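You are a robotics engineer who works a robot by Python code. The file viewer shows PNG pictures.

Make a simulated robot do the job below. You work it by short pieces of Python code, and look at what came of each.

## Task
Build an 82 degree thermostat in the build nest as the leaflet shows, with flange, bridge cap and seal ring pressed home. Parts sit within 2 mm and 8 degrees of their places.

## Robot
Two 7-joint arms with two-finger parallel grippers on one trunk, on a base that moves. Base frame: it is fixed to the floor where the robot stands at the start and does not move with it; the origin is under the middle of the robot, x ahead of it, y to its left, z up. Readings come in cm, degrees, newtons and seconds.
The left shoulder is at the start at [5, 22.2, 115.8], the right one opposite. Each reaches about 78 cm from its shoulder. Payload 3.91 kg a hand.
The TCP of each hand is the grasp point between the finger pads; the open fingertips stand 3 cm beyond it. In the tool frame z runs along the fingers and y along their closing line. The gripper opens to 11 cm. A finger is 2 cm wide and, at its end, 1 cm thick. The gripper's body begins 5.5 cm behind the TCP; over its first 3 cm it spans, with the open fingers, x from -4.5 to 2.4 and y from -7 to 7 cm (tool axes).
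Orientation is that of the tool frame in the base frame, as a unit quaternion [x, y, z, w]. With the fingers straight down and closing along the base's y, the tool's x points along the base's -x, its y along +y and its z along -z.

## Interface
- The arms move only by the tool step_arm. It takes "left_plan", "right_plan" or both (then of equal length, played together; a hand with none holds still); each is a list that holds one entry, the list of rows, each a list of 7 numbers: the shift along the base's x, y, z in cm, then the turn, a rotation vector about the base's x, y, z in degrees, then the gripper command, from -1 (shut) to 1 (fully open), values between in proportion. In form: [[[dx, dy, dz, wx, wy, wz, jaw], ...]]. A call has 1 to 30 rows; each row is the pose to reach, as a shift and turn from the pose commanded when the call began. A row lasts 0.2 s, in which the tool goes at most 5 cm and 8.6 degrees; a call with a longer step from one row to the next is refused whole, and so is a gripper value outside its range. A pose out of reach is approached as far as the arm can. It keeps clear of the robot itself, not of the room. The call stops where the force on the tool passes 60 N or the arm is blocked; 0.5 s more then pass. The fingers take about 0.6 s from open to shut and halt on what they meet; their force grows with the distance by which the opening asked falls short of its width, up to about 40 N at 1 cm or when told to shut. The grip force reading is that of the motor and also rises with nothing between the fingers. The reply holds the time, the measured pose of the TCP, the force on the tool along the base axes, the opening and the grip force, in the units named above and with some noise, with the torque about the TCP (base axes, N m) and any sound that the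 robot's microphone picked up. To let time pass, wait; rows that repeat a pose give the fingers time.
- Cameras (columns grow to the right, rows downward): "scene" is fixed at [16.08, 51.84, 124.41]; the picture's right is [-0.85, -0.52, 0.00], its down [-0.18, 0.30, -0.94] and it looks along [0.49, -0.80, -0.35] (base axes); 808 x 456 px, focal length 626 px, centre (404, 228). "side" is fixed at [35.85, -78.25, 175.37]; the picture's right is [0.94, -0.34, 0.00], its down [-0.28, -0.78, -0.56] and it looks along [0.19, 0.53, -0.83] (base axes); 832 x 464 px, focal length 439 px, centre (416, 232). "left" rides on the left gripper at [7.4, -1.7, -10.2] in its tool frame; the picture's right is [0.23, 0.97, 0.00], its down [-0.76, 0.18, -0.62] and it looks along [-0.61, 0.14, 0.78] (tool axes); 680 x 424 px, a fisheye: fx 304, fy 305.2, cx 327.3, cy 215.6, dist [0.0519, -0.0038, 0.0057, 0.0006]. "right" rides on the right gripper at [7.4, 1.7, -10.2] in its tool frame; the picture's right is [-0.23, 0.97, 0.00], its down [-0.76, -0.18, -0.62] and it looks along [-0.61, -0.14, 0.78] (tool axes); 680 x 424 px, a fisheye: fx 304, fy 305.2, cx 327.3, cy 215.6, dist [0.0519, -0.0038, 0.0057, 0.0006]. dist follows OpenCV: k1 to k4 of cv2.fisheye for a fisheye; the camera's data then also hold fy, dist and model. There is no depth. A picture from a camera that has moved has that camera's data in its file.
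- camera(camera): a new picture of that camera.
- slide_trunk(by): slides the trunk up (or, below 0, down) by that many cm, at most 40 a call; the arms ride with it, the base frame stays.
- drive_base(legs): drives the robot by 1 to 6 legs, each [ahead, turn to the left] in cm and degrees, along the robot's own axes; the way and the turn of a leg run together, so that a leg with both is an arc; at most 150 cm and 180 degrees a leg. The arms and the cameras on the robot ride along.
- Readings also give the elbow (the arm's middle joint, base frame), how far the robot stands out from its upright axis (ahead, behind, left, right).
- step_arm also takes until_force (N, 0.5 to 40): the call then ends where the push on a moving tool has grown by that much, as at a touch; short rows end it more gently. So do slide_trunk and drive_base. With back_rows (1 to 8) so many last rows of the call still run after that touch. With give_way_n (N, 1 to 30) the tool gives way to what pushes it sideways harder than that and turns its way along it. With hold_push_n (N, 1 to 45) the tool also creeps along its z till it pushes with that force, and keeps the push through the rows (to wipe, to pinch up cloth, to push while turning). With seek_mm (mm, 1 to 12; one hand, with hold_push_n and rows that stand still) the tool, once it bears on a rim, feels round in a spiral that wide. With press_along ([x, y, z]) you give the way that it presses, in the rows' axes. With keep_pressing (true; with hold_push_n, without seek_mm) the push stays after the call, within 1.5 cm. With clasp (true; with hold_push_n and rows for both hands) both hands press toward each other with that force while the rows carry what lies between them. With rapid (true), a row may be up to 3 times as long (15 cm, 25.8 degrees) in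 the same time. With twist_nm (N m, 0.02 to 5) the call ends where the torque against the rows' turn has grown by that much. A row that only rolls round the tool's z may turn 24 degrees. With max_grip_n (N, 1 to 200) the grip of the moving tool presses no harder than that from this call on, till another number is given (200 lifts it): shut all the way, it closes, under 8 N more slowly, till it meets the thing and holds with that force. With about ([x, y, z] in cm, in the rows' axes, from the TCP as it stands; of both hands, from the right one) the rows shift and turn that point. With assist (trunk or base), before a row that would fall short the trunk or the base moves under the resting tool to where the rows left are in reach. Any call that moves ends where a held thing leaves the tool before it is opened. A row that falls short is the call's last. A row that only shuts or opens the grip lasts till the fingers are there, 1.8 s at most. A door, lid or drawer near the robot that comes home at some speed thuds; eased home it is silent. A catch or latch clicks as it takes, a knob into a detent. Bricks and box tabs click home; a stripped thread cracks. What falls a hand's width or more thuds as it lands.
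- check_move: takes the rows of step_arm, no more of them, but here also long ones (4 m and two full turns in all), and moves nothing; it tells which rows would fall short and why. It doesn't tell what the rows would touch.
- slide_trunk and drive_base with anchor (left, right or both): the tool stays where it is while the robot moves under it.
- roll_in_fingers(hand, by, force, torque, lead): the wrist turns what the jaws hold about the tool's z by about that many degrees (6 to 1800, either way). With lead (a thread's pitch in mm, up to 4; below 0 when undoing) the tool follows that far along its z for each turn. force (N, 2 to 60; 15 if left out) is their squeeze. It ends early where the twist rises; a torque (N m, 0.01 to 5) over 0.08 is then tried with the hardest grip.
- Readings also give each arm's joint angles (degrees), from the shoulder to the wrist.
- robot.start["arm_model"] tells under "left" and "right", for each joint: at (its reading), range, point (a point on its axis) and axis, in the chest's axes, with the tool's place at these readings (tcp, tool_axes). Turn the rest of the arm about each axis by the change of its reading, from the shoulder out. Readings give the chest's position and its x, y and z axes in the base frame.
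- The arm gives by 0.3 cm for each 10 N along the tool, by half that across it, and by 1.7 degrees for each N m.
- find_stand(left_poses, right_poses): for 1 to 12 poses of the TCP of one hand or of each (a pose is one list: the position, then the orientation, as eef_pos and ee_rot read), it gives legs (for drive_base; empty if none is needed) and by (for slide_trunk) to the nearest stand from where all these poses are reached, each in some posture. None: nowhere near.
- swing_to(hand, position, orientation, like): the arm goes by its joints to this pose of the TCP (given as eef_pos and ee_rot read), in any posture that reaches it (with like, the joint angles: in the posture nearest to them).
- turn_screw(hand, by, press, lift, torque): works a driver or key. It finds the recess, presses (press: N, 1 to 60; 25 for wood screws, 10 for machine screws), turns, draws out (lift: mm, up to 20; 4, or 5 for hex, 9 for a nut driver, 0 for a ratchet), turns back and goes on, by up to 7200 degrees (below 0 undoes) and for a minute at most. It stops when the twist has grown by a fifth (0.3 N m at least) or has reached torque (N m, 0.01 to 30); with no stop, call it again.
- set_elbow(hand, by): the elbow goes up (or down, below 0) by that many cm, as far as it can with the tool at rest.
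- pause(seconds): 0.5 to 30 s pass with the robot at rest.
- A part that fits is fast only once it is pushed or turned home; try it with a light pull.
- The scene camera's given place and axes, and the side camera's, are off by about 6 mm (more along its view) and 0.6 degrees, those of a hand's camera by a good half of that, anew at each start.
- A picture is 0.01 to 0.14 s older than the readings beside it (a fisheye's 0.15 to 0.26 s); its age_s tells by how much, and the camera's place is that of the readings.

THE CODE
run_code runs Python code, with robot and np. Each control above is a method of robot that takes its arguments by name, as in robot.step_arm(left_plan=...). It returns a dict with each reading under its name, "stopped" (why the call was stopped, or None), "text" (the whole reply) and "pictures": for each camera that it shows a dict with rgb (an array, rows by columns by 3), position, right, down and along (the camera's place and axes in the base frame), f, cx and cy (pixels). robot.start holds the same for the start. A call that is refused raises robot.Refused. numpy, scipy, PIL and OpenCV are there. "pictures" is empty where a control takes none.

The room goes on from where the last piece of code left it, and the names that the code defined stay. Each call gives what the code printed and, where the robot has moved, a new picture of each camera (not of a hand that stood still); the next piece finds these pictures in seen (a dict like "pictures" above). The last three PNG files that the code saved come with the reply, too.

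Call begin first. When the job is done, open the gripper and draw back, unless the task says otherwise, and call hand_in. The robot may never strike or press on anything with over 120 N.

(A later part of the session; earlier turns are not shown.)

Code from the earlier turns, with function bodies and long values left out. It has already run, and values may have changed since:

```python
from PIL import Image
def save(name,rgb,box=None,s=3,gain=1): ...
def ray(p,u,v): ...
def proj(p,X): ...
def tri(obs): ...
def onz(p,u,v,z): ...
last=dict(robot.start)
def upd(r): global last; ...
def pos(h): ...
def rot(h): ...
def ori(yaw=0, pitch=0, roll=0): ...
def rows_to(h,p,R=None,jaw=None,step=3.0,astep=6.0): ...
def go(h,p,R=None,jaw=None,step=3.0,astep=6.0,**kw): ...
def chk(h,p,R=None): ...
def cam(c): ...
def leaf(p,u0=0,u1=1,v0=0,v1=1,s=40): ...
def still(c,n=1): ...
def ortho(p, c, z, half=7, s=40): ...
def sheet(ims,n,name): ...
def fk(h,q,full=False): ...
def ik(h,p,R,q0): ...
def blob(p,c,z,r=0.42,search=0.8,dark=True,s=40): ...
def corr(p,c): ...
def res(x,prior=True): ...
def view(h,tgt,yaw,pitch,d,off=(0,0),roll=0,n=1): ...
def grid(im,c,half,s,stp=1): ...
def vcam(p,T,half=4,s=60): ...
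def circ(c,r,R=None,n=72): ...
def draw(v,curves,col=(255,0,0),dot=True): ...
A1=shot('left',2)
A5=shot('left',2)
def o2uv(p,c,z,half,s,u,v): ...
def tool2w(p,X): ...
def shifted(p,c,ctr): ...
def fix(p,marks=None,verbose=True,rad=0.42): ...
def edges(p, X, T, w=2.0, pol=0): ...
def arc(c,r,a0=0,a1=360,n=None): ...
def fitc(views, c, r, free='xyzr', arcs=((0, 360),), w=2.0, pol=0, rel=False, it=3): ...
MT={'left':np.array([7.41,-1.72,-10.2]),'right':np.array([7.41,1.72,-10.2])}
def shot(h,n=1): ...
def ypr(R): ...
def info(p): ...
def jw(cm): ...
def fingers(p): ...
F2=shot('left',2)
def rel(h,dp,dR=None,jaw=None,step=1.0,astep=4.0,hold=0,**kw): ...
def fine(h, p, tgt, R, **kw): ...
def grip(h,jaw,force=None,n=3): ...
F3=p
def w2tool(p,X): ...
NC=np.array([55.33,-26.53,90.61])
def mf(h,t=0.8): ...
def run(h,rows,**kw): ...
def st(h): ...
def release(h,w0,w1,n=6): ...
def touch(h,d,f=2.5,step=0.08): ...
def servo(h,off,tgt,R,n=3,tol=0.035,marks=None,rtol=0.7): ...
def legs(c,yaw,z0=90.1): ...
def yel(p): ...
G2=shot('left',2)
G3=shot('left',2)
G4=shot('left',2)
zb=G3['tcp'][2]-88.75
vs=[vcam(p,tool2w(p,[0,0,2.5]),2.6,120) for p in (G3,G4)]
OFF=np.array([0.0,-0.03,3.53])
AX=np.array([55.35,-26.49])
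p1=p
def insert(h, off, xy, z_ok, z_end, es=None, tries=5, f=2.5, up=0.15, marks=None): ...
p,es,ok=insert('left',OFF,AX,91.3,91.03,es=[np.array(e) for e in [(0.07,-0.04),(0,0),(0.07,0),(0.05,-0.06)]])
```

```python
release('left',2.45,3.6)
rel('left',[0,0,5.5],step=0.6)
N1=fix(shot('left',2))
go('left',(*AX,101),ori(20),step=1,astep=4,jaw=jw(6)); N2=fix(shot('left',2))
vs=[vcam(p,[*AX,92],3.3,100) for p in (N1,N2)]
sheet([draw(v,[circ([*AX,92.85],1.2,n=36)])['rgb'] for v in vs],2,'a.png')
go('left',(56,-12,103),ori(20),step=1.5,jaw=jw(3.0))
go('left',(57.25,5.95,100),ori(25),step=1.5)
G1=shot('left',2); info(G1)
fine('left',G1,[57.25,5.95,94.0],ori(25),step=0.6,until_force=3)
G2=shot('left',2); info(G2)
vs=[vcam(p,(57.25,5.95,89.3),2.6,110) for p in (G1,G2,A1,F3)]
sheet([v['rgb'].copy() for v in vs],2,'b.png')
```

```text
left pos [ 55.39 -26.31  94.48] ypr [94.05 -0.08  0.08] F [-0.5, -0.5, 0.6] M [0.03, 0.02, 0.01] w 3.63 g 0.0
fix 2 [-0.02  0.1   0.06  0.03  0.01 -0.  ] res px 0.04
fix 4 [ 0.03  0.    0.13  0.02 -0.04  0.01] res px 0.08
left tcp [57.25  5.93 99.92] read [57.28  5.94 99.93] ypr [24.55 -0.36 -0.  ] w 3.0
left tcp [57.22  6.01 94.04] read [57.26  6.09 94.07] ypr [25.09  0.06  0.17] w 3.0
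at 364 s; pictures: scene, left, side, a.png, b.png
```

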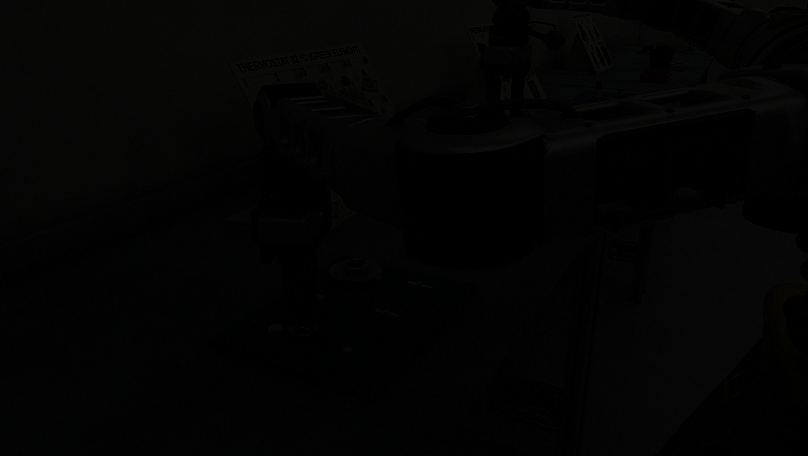

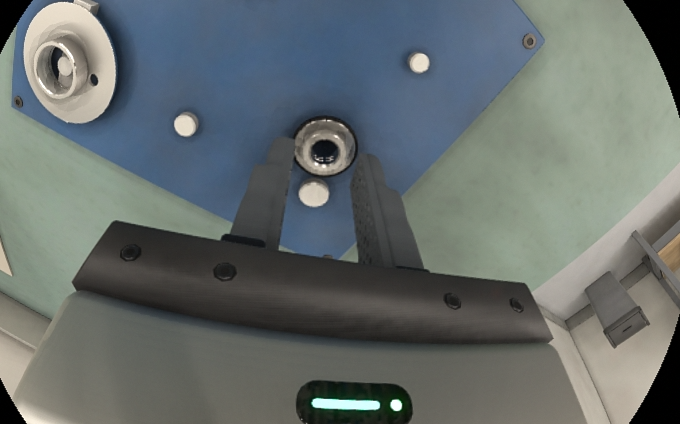

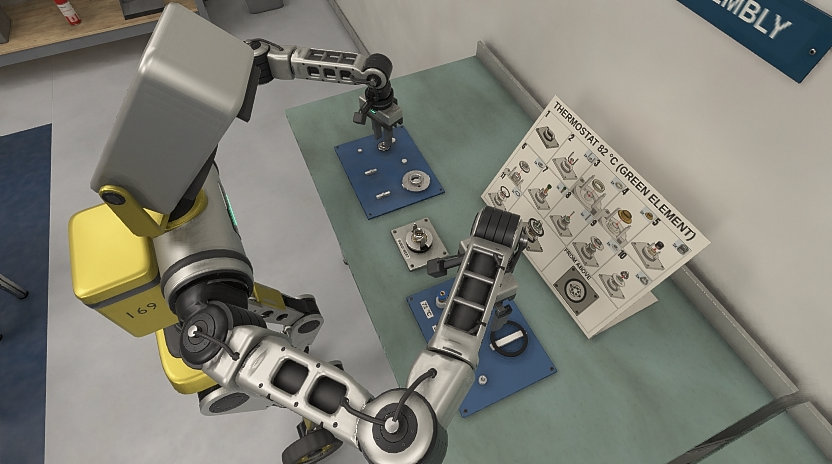

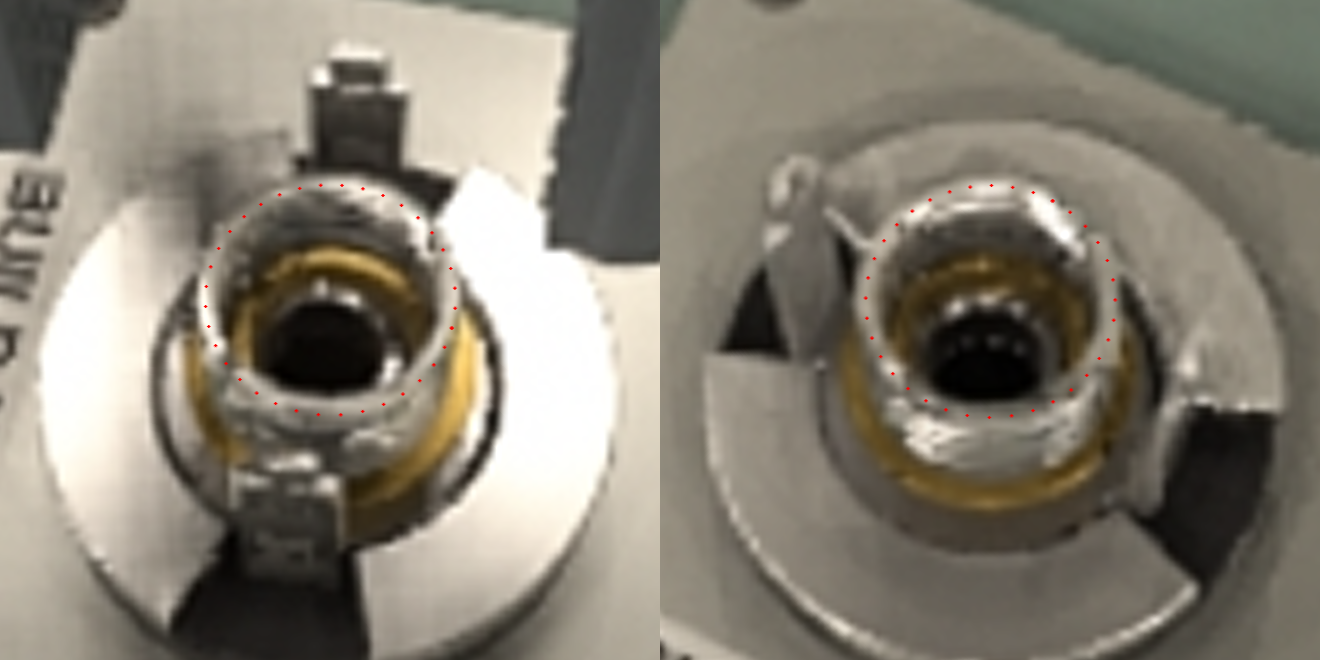

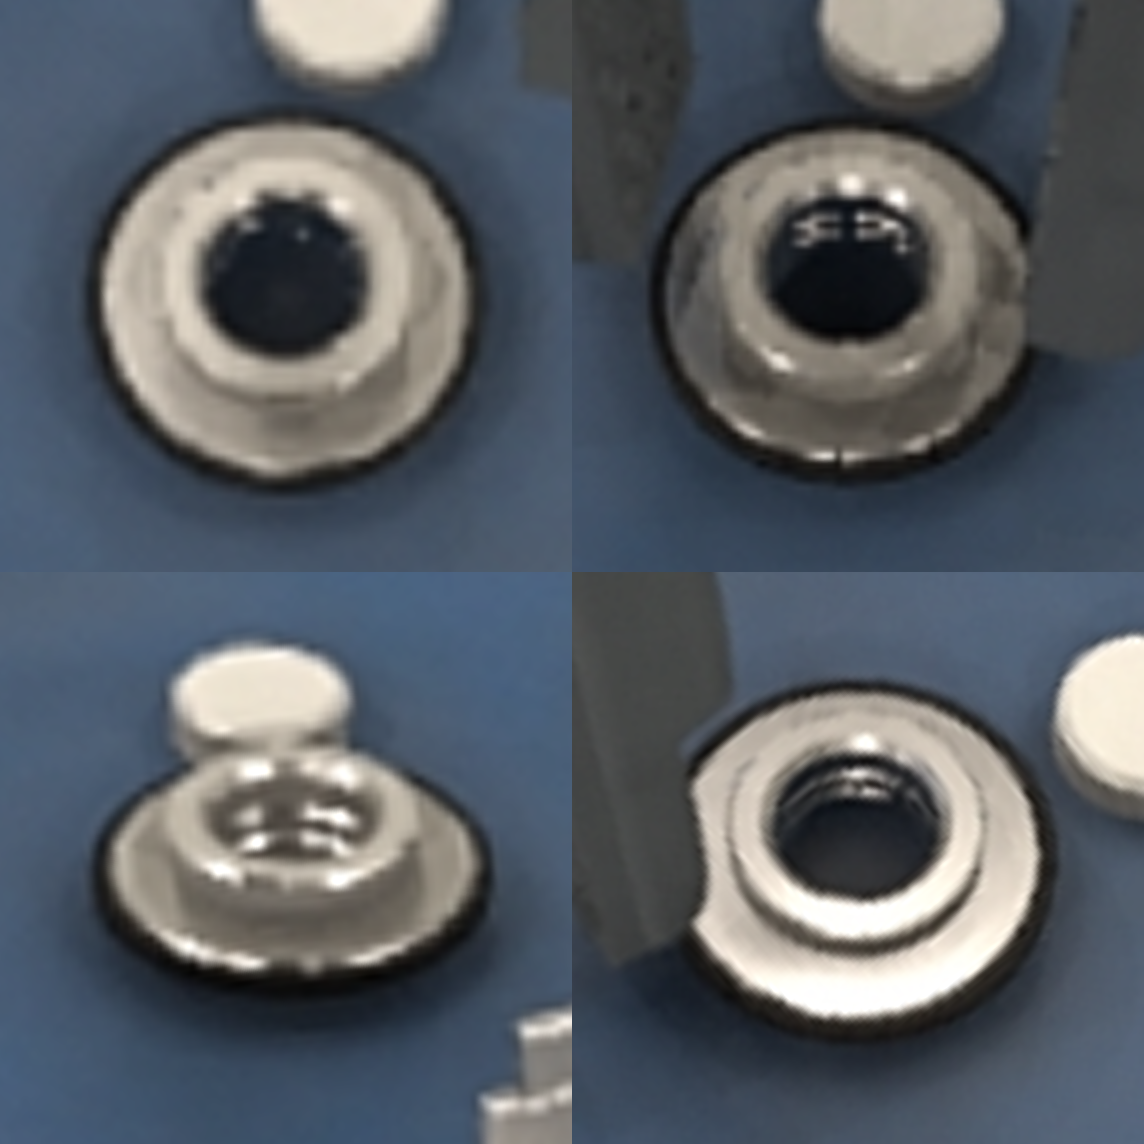

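```python
x,e,n=fitc([G1,G2,A1,F3,F2,A5],[57.25,5.95,89.3],1.67,pol=-1,arcs=((-110,110),),rel=True); print('disc',x,e,n)
x2,e,n=fitc([G1,G2,F3,F2,A5],[57.25,5.95,89.75],0.78,pol=1,arcs=((-90,90),),rel=True); print('collar in',x2,e,n)
x3,e,n=fitc([G2],x[:3],x[3],free='xy',pol=-1,arcs=((-60,60),(100,260)),rel=True); print(x3,w2tool(G2,x3[:3]))
grip('left',jw(2.9))
fine('left',G2,[x3[0],x3[1],92.9],ori(25),step=0.3,until_force=3)
touch('left',1.0)
rel('left',[0,0,0.06],hold=1)
G3=shot('left',2); info(G3)
grip('left',-1,12)
rel('left',[0,0,2],step=0.4); G4=shot('left',2)
x,e,n=fitc([G4],tool2w(G4,[0,0,3.12]),1.67,free='xyr',pol=-1,arcs=((150,210),(-40,40)),rel=True); print(x,e,n,w2tool(G4,x[:3]))
v=vcam(G4,x[:3],3,120); sheet([vcam(G3,tool2w(G3,[0,0,3.1]),3,120)['rgb'],draw(v,[circ(x[:3],x[3])])['rgb']],2,'a.png'); st('left')
```

```text
disc [57.22  5.92 89.3   1.68] 0.5 178
collar in [57.23  6.07 89.81  0.83] 0.37 135
[57.17  6.01 89.3   1.68] [0.04 0.01 4.74]
left pos [57.26  6.08 94.07] ypr [25.07  0.16  0.2 ] F [-0.2, -0.8, -0.1] M [-0.01, 0.02, 0.0] w 2.9 g 0.1
  > stopped in row 9 (left hand): the force on the tool changed by as much as was asked; the commanded pose now lies on the row's line, as far along as the tool got
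touch [57.31  6.04 92.52] [0.21 0.16 0.2 ]
left tcp [57.19  6.   92.59] read [57.24  6.04 92.6 ] ypr [25.05 -0.01  0.09] w 2.9
left pos [57.24  6.04 92.61] ypr [25.07  0.05  0.22] F [0.1, 0.2, 2.1] M [0.04, -0.01, -0.02] w 2.25 g 9.7
[57.16  6.06 91.37  1.78] 0.15 15 [ 0.09 -0.03  3.12]
left pos [57.21  6.05 94.66] ypr [25.07  0.05  0.22] F [0.2, -0.6, -1.2] M [-0.01, -0.03, -0.01] w 2.25 g 9.0
at 374 s; pictures: scene, left, side, a.png
```

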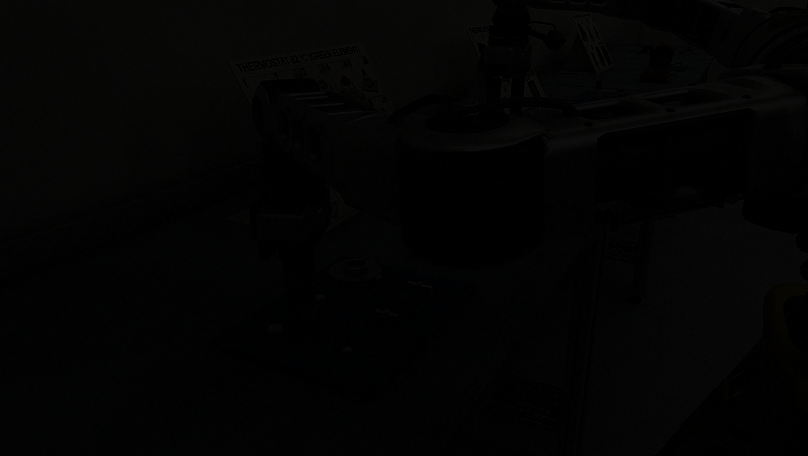

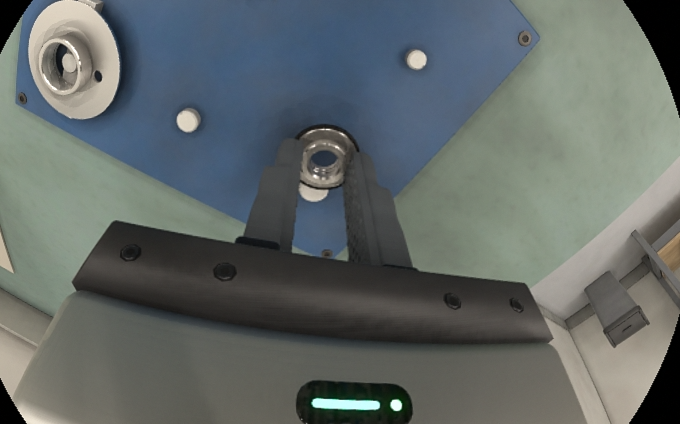

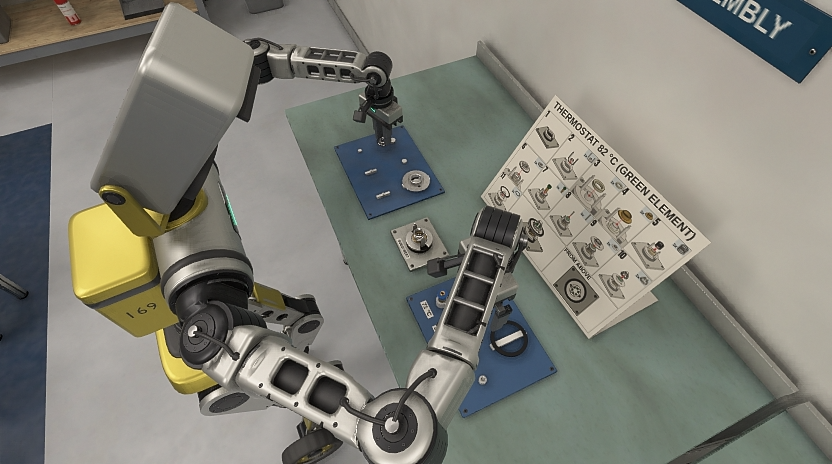

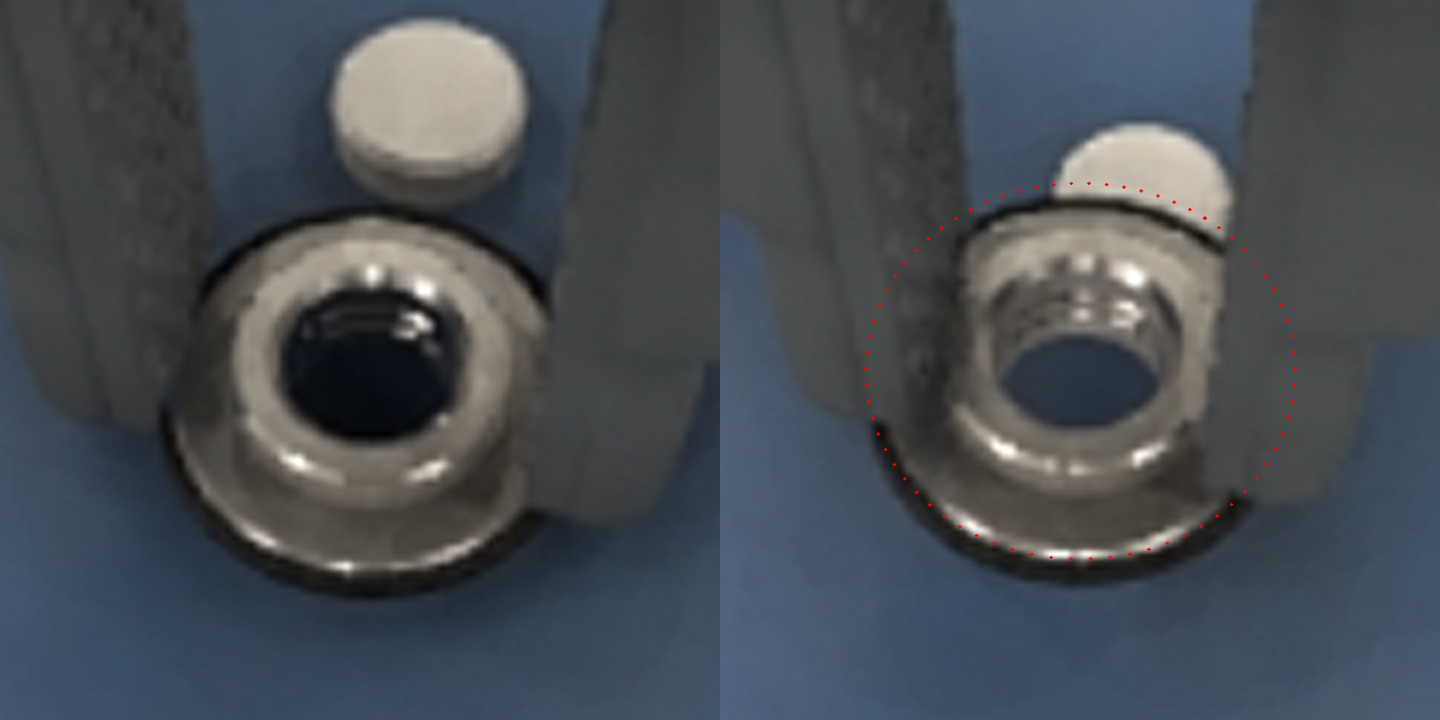

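```python
OFF=np.array([0.2,-0.03,3.15])
rel('left',[0,0,7],step=1.0)
go('left',(55,-14,103),ori(60),step=1.5,astep=4)
go('left',(*AX,102),ori(93.8),step=1.2,astep=4)
go('left',(AX[0],AX[1]+0.2,99),ori(93.8),step=0.6,until_force=3)
def campose(h,C,yaw,pitch):
    R=ori(yaw,pitch); return np.array(C,float)-R.apply(MT[h]),R
for yaw in (20,35,50):
    d=np.array([np.cos(np.radians(yaw)),np.sin(np.radians(yaw)),0])
    T,R=campose('right',np.array([*AX,99.5])-21*d,yaw,55); print(T,ik('right',T,R,np.array(last['right_joint angles'])))
    chk('right',T,R)
```

```text
[ 48.05 -30.98  99.72] (array([  7.58,   1.02, -32.97, 144.  , -13.79, -98.83,  13.72]), np.float64(2.9952849922370675), np.float64(2.842170943040401e-14))
right hand would fall short: row 7, 8 (row 7: joint 4 at its end (1 is at the shoulder); short by 1.5 cm and 4.0 degrees; the last pose is in reach with the trunk moved by 5.0 cm; with assist the robot looks for a place from which the rows are in reach)
[ 49.46 -32.71  99.72] (array([  9.27,  12.54, -17.19, 144.  ,  19.65, -92.73,   5.71]), np.float64(2.7871655491582388), np.float64(2.842170943040401e-14))
right hand would fall short: row 8 (row 8: joint 4 at its end (1 is at the shoulder); short by 2.6 cm and 8.0 degrees; the last pose is in reach with the trunk moved by 5.0 cm; with assist the robot looks for a place from which the rows are in reach)
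[ 51.27 -34.03  99.72] (array([ 44.78,  64.76, -54.99, 139.21,  46.67, -49.22,  32.3 ]), np.float64(0.00598803408021098), np.float64(4.787168087022337))
every row is in reach
at 384 s; pictures: scene, left, side
```

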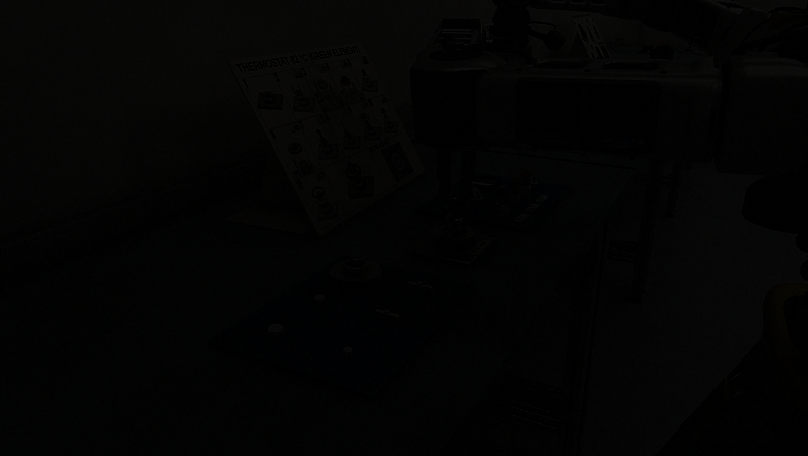

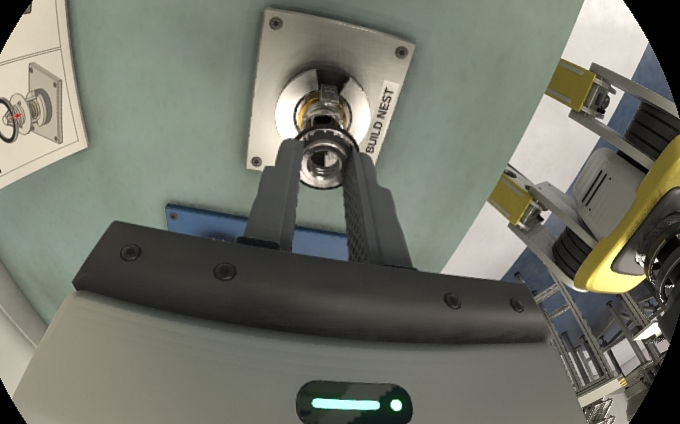

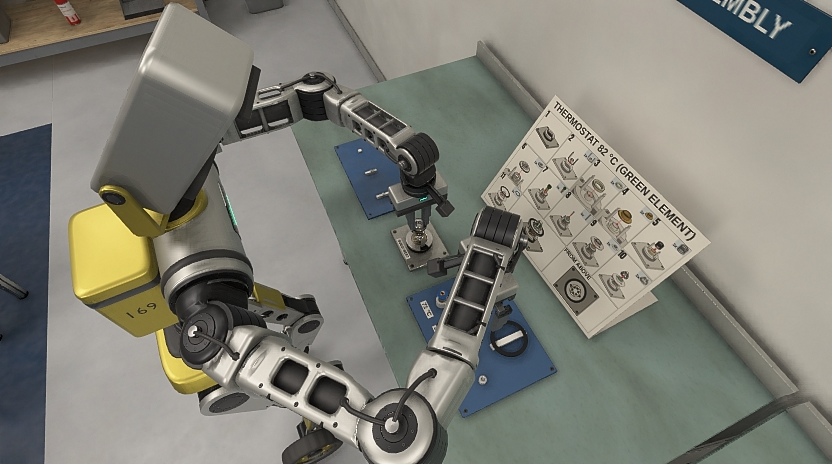

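```python
AX=np.array([55.35,-26.49])
def aim(h,off,tgt,R,n=3,marks=None):
    # average several looks, each after a small correction
    es=[]
    for k in range(n):
        p=fix(shot(h),marks,verbose=False); X=tool2w(p,off); e=np.array(tgt,float)-X
        dR=R*p['R'].inv(); print('  err',e,'rot',dR.as_rotvec(degrees=True))
        if np.degrees(dR.magnitude())>0.7 or np.linalg.norm(e)>0.3:
            rel(h,np.array(tgt,float)-R.apply(off)-p['tcp'],dR if np.degrees(dR.magnitude())>0.7 else None,step=0.4); es=[]; continue
        es.append(e[:2]); d=np.mean(es,0)
        if k<n-1:
            rel(h,[d[0],d[1],e[2]+(0.08 if k%2==0 else -0.0)],hold=1); es=[q-d for q in es]
    return p,es
p,es=aim('left',OFF,[*AX,94.8],ori(93.8),4); p0=p
x,e,n=fitc([p],tool2w(p,OFF),1.66,free='xy',pol=-1,arcs=((150,210),(-40,40)),rel=True); print(w2tool(p,x[:3]),e)
sheet([draw(vcam(q,[*AX,94],3.5,110),[circ(tool2w(q,OFF),1.66,n=36),circ(NC,3.06)])['rgb'] for q in (p,)],1,'a.png')
```

```text
err [ 0.17 -0.14 -1.07] rot [0.15 0.25 0.04]
  err [ 0.01 -0.03 -0.01] rot [ 0.14  0.09 -0.1 ]
  err [ 0.   -0.05 -0.02] rot [ 0.13  0.1  -0.11]
  err [ 0.02  0.02 -0.14] rot [ 0.14  0.15 -0.07]
[ 0.21 -0.06  3.15] 0.27
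at 388 s; pictures: scene, left, side, a.png
```

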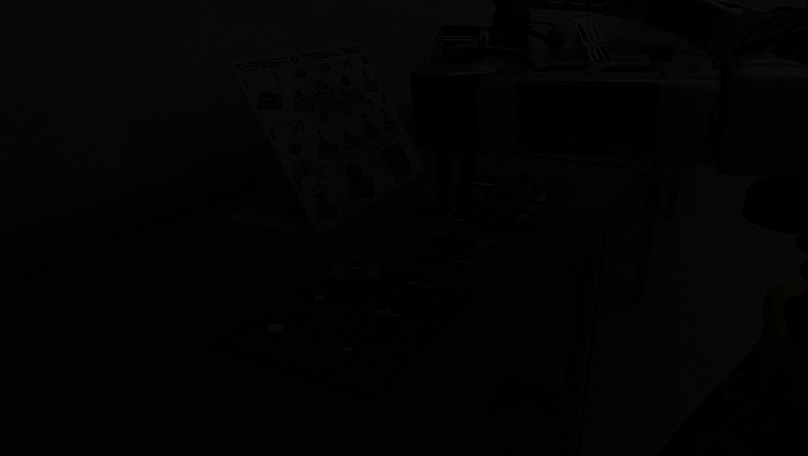

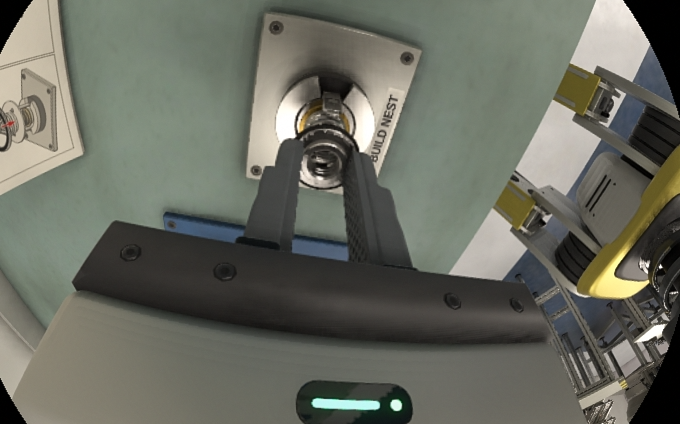

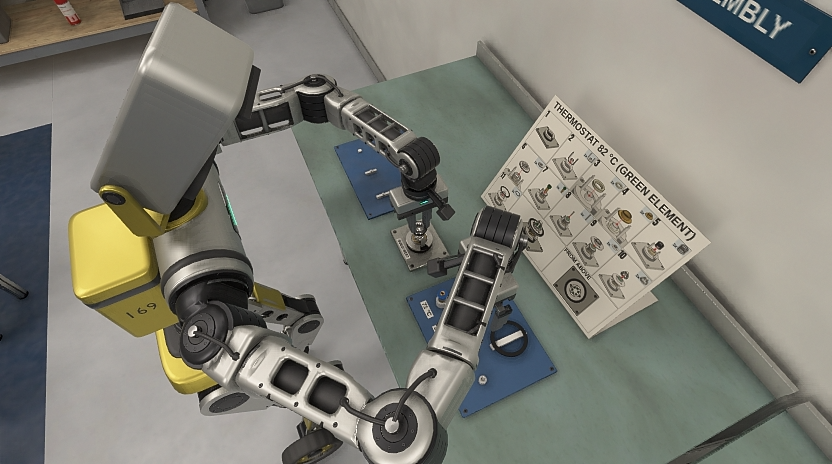

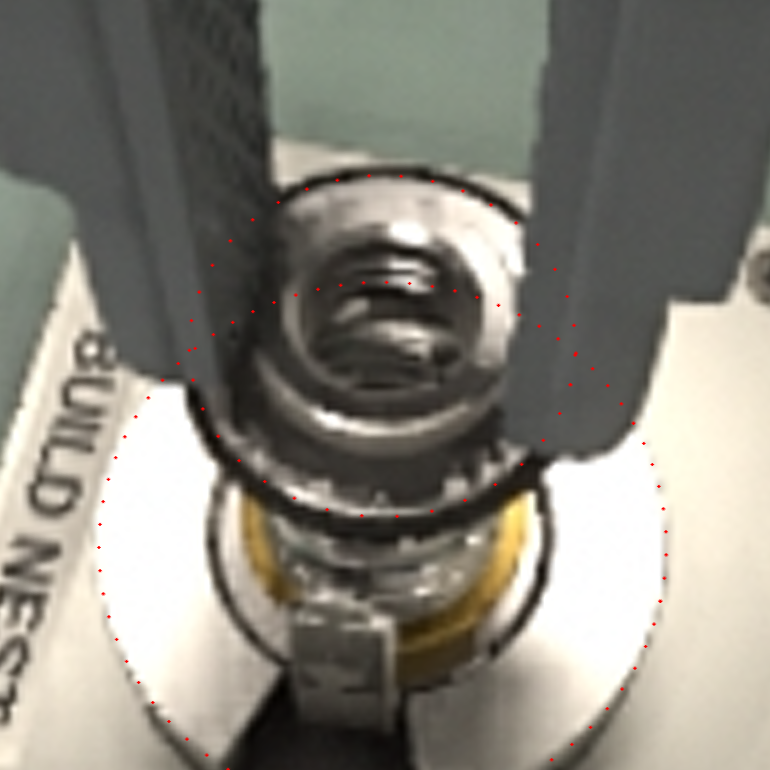

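```python
OFF=np.array([0.21,-0.045,3.15]); last['touched']=False
p,es,ok=insert('left',OFF,AX,93.42,93.25,es=es,tries=2,f=2.0)
print(ok)
sheet([draw(vcam(q,[*AX,93],3.5,110),[circ(tool2w(q,OFF),1.66,n=36),circ(NC,3.06)])['rgb'] for q in (p,)],1,'a.png')
```

```text
at [ 55.34 -26.51  94.94] err [0.01 0.02] F [0.25, -0.32, -0.64]
  > stopped in row 25 (left hand): the force on the tool changed by as much as was asked; the commanded pose now lies on the row's line, as far along as the tool got
 at [ 55.37 -26.6   93.43] err [-0.02  0.11] F [-0.15, -0.26, 0.07]
False
at 395 s; pictures: scene, left, side, a.png
```

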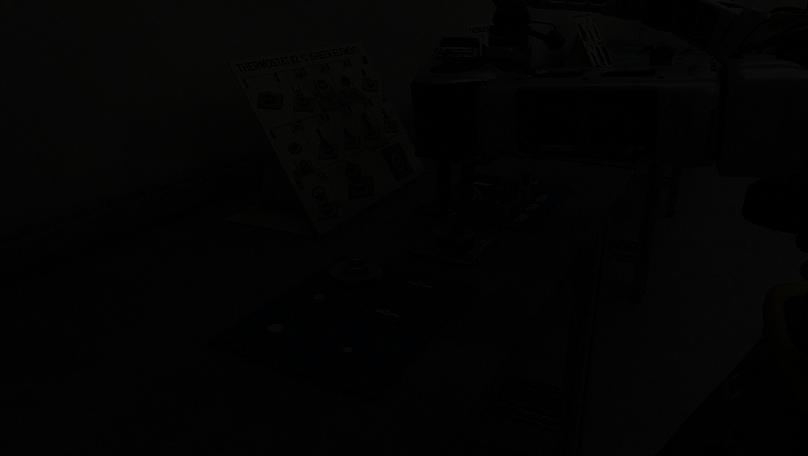

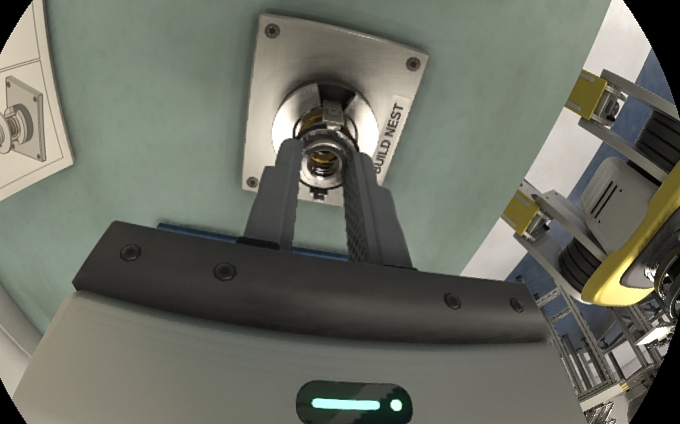

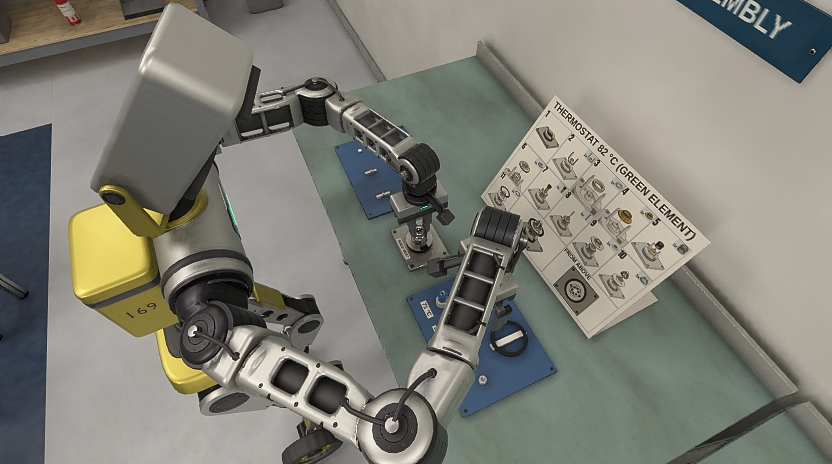

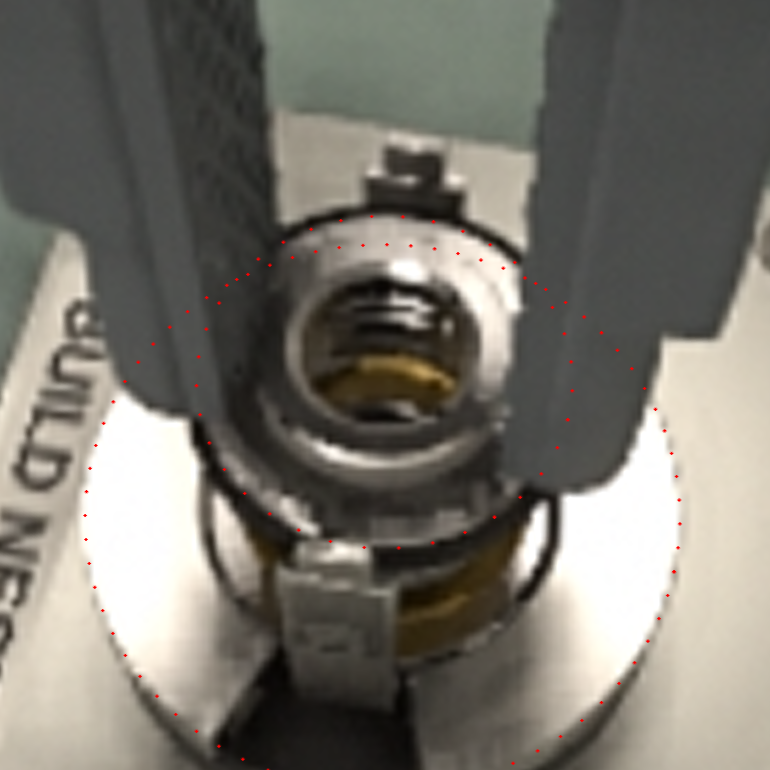

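```python
for d in ([0,0.07,0.1],[0,0,0.1]):
    rel('left',d,hold=1); p=fix(shot('left'),verbose=False); print(tool2w(p,OFF),last['left_mean force'])
    rel('left',[0,0,-0.7],step=0.05,until_force=3.5)
    p=fix(shot('left'),verbose=False); print(tool2w(p,OFF),last['left_mean force'])
sheet([draw(vcam(q,[*AX,93],3.5,110),[circ(tool2w(q,OFF),1.66,n=36),circ(NC,3.06)])['rgb'] for q in (p,)],1,'a.png')
```

```text
[ 55.42 -26.49  93.56] [-0.09, -0.19, -0.39]
  > stopped in row 8 (left hand): the force on the tool changed by as much as was asked; the commanded pose now lies on the row's line, as far along as the tool got
[ 55.34 -26.56  93.42] [-0.03, 0.27, -0.3]
[ 55.34 -26.56  93.5 ] [0.14, -0.07, 0.07]
  > stopped in row 6 (left hand): the force on the tool changed by as much as was asked; the commanded pose now lies on the row's line, as far along as the tool got
[ 55.33 -26.55  93.41] [-0.01, 0.37, 0.18]
at 402 s; pictures: scene, side, a.png
```

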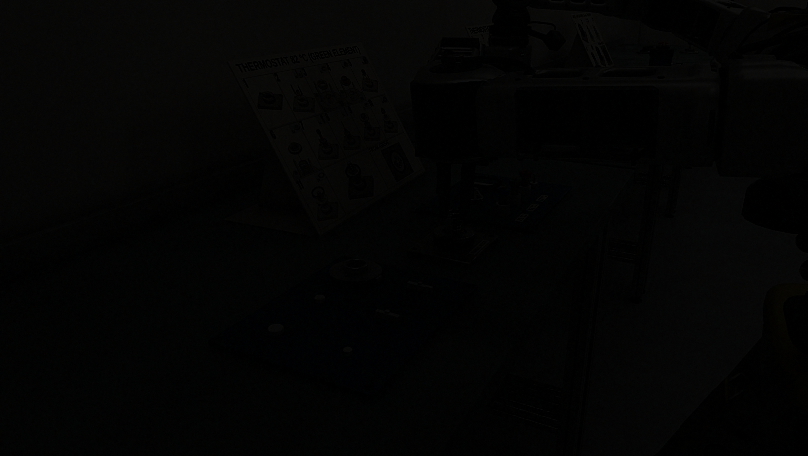

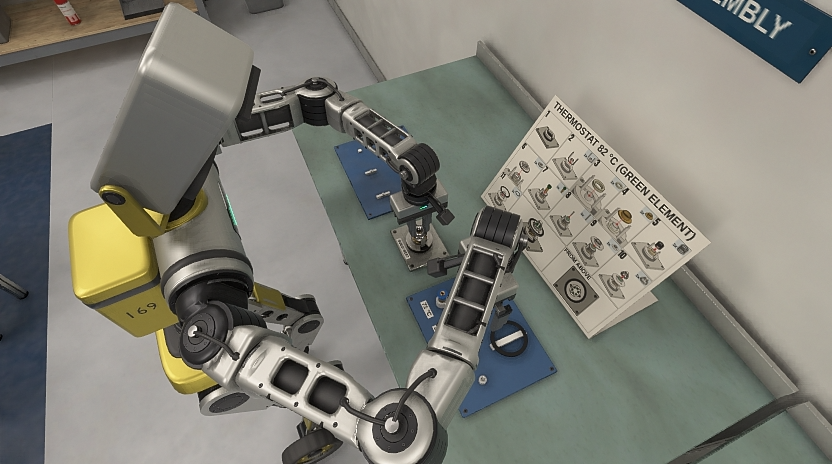

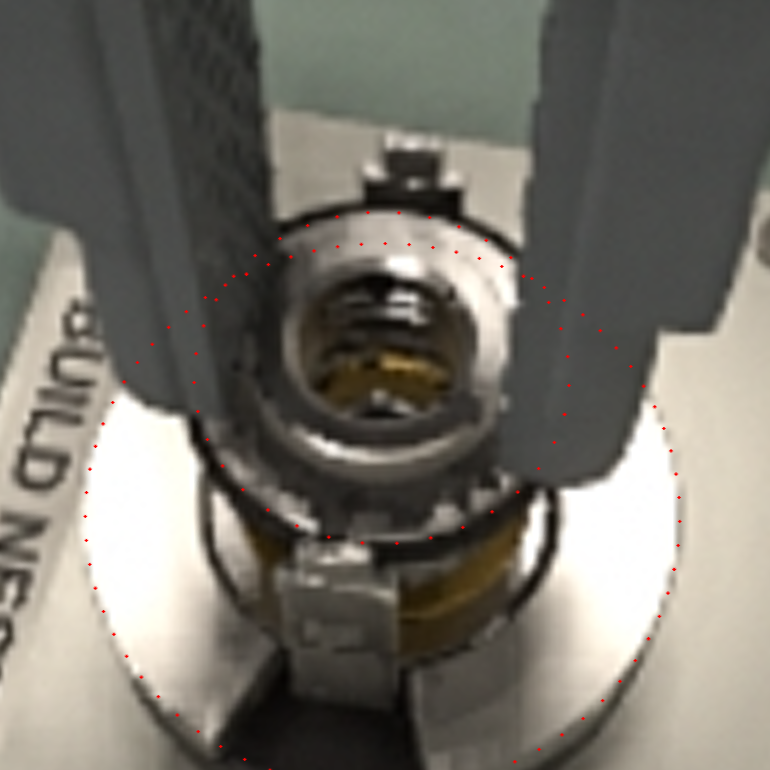

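```python
release('left',2.2,3.3)
rel('left',[0,0,5],step=0.6)
N1=fix(shot('left',2))
go('left',(*AX,104),ori(0),step=1,astep=4,jaw=1); N2=fix(shot('left',2))
for yaw,pitch,D,zc in [(-20,55,16,98.5),(-35,55,16,98.5),(-50,55,16,98.5),(-35,62,16,97)]:
    d=np.array([np.cos(np.radians(yaw)),np.sin(np.radians(yaw)),0])
    T,R=campose('left',np.array([*AX,zc])-D*d,yaw,pitch); print(T,ik('left',T,R,np.array(last['left_joint angles'])))
    chk('left',T,R)
vs=[vcam(p,[*AX,92.5],3.3,100) for p in (N1,N2)]
sheet([draw(v,[circ([*AX,93.4],1.66,n=36)])['rgb'] for v in vs],2,'a.png')
```

```text
left pos [ 55.27 -26.27  96.67] ypr [93.81 -0.09 -0.24] F [-0.1, 0.3, -0.1] M [0.02, 0.01, 0.0] w 3.32 g 0.0
fix 2 [ 0.04 -0.02  0.06 -0.02 -0.02 -0.  ] res px 0.06
fix 4 [ 0.04 -0.05 -0.05 -0.03 -0.04  0.09] res px 0.08
[ 52.75 -23.71  98.72] (array([  94.02,   23.52, -108.01,  126.33, -154.62,   70.28,  -84.68]), np.float64(0.007135592421562729), np.float64(9.382939402257477))
every row is in reach
[ 53.56 -23.13  98.72] (array([  75.15,   34.8 ,  -88.78,  124.79, -150.41,   57.44, -118.14]), np.float64(0.005863917444651745), np.float64(13.59278908908857))
every row is in reach
[ 54.49 -22.78  98.72] (array([  86.14,   38.98,  -99.04,  118.83, -134.38,   34.37, -134.61]), np.float64(0.002414316154736195), np.float64(25.165862114821678))
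every row is in reach
[ 53.46 -23.06  98.75] (array([  57.87,   35.37,  -75.57,  126.54, -160.48,   57.48, -126.3 ]), np.float64(0.008395878169838448), np.float64(3.5202130093819903))
every row is in reach
at 413 s; pictures: scene, left, side, a.png
```

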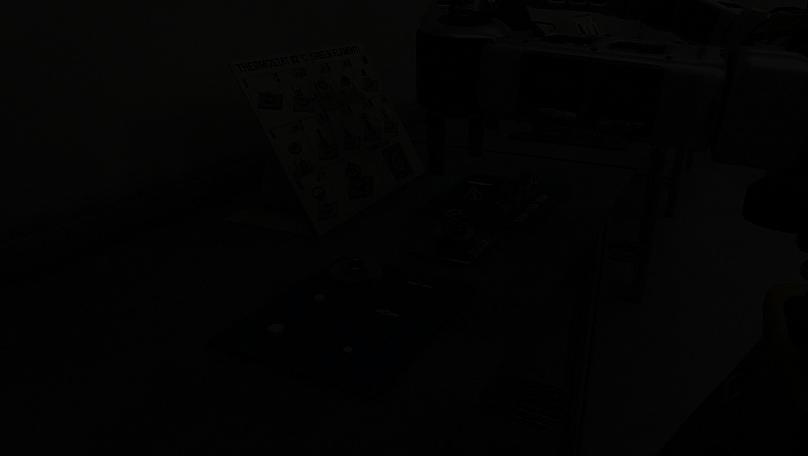

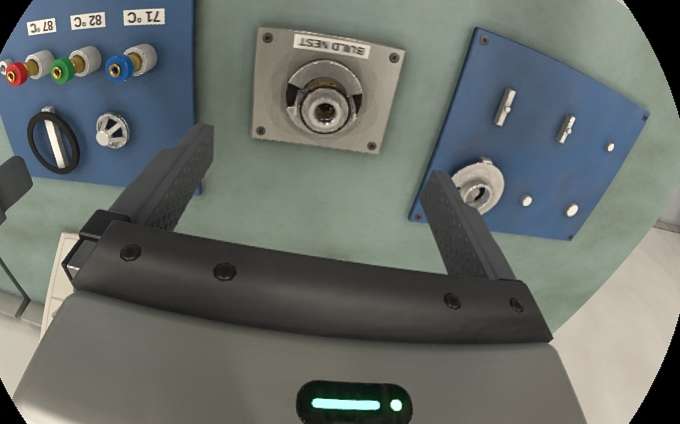

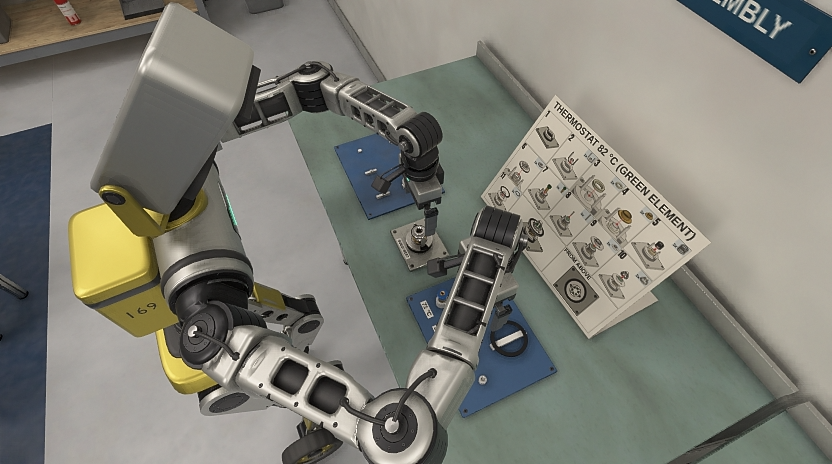

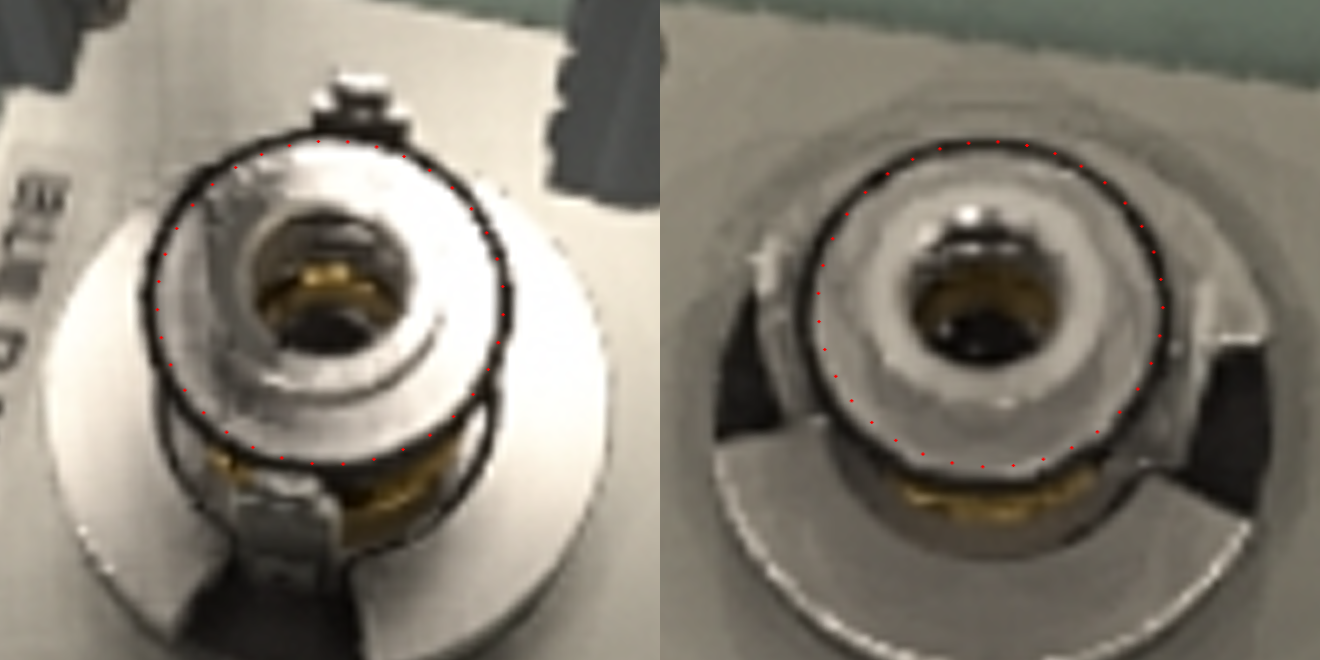

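```python
def sideview(h,yaw,pitch,D,zc,n=3):
    d=np.array([np.cos(np.radians(yaw)),np.sin(np.radians(yaw)),0])
    T,R=campose(h,np.array([*AX,zc])-D*d,yaw,pitch)
    go(h,[T[0],T[1],max(T[2]+7,pos(h)[2])],R,step=1,astep=2.5)
    go(h,T,R,step=0.5,until_force=4)
    print(last[h+'_joint angles'])
    return fix(shot(h,n))
SV1=sideview('left',-35,58,18.5,96.5)
v=vcam(SV1,[*AX,92.2],(4.5,3.5),130)
Image.fromarray(v['rgb']).save('a.png')
Image.fromarray(draw(v,[circ([*AX,93.4],1.66),circ([*AX,91.02],1.52)]+legs(NC,6.3))['rgb']).save('b.png')
```

```text
[70.2, 39.8, -90.6, 130.2, -161.3, 55.8, -114.4]
fix 2 [-0.19  0.14 -0.1  -0.02  0.11  0.03] res px 0.08
at 423 s; pictures: scene, left, side, a.png, b.png
```

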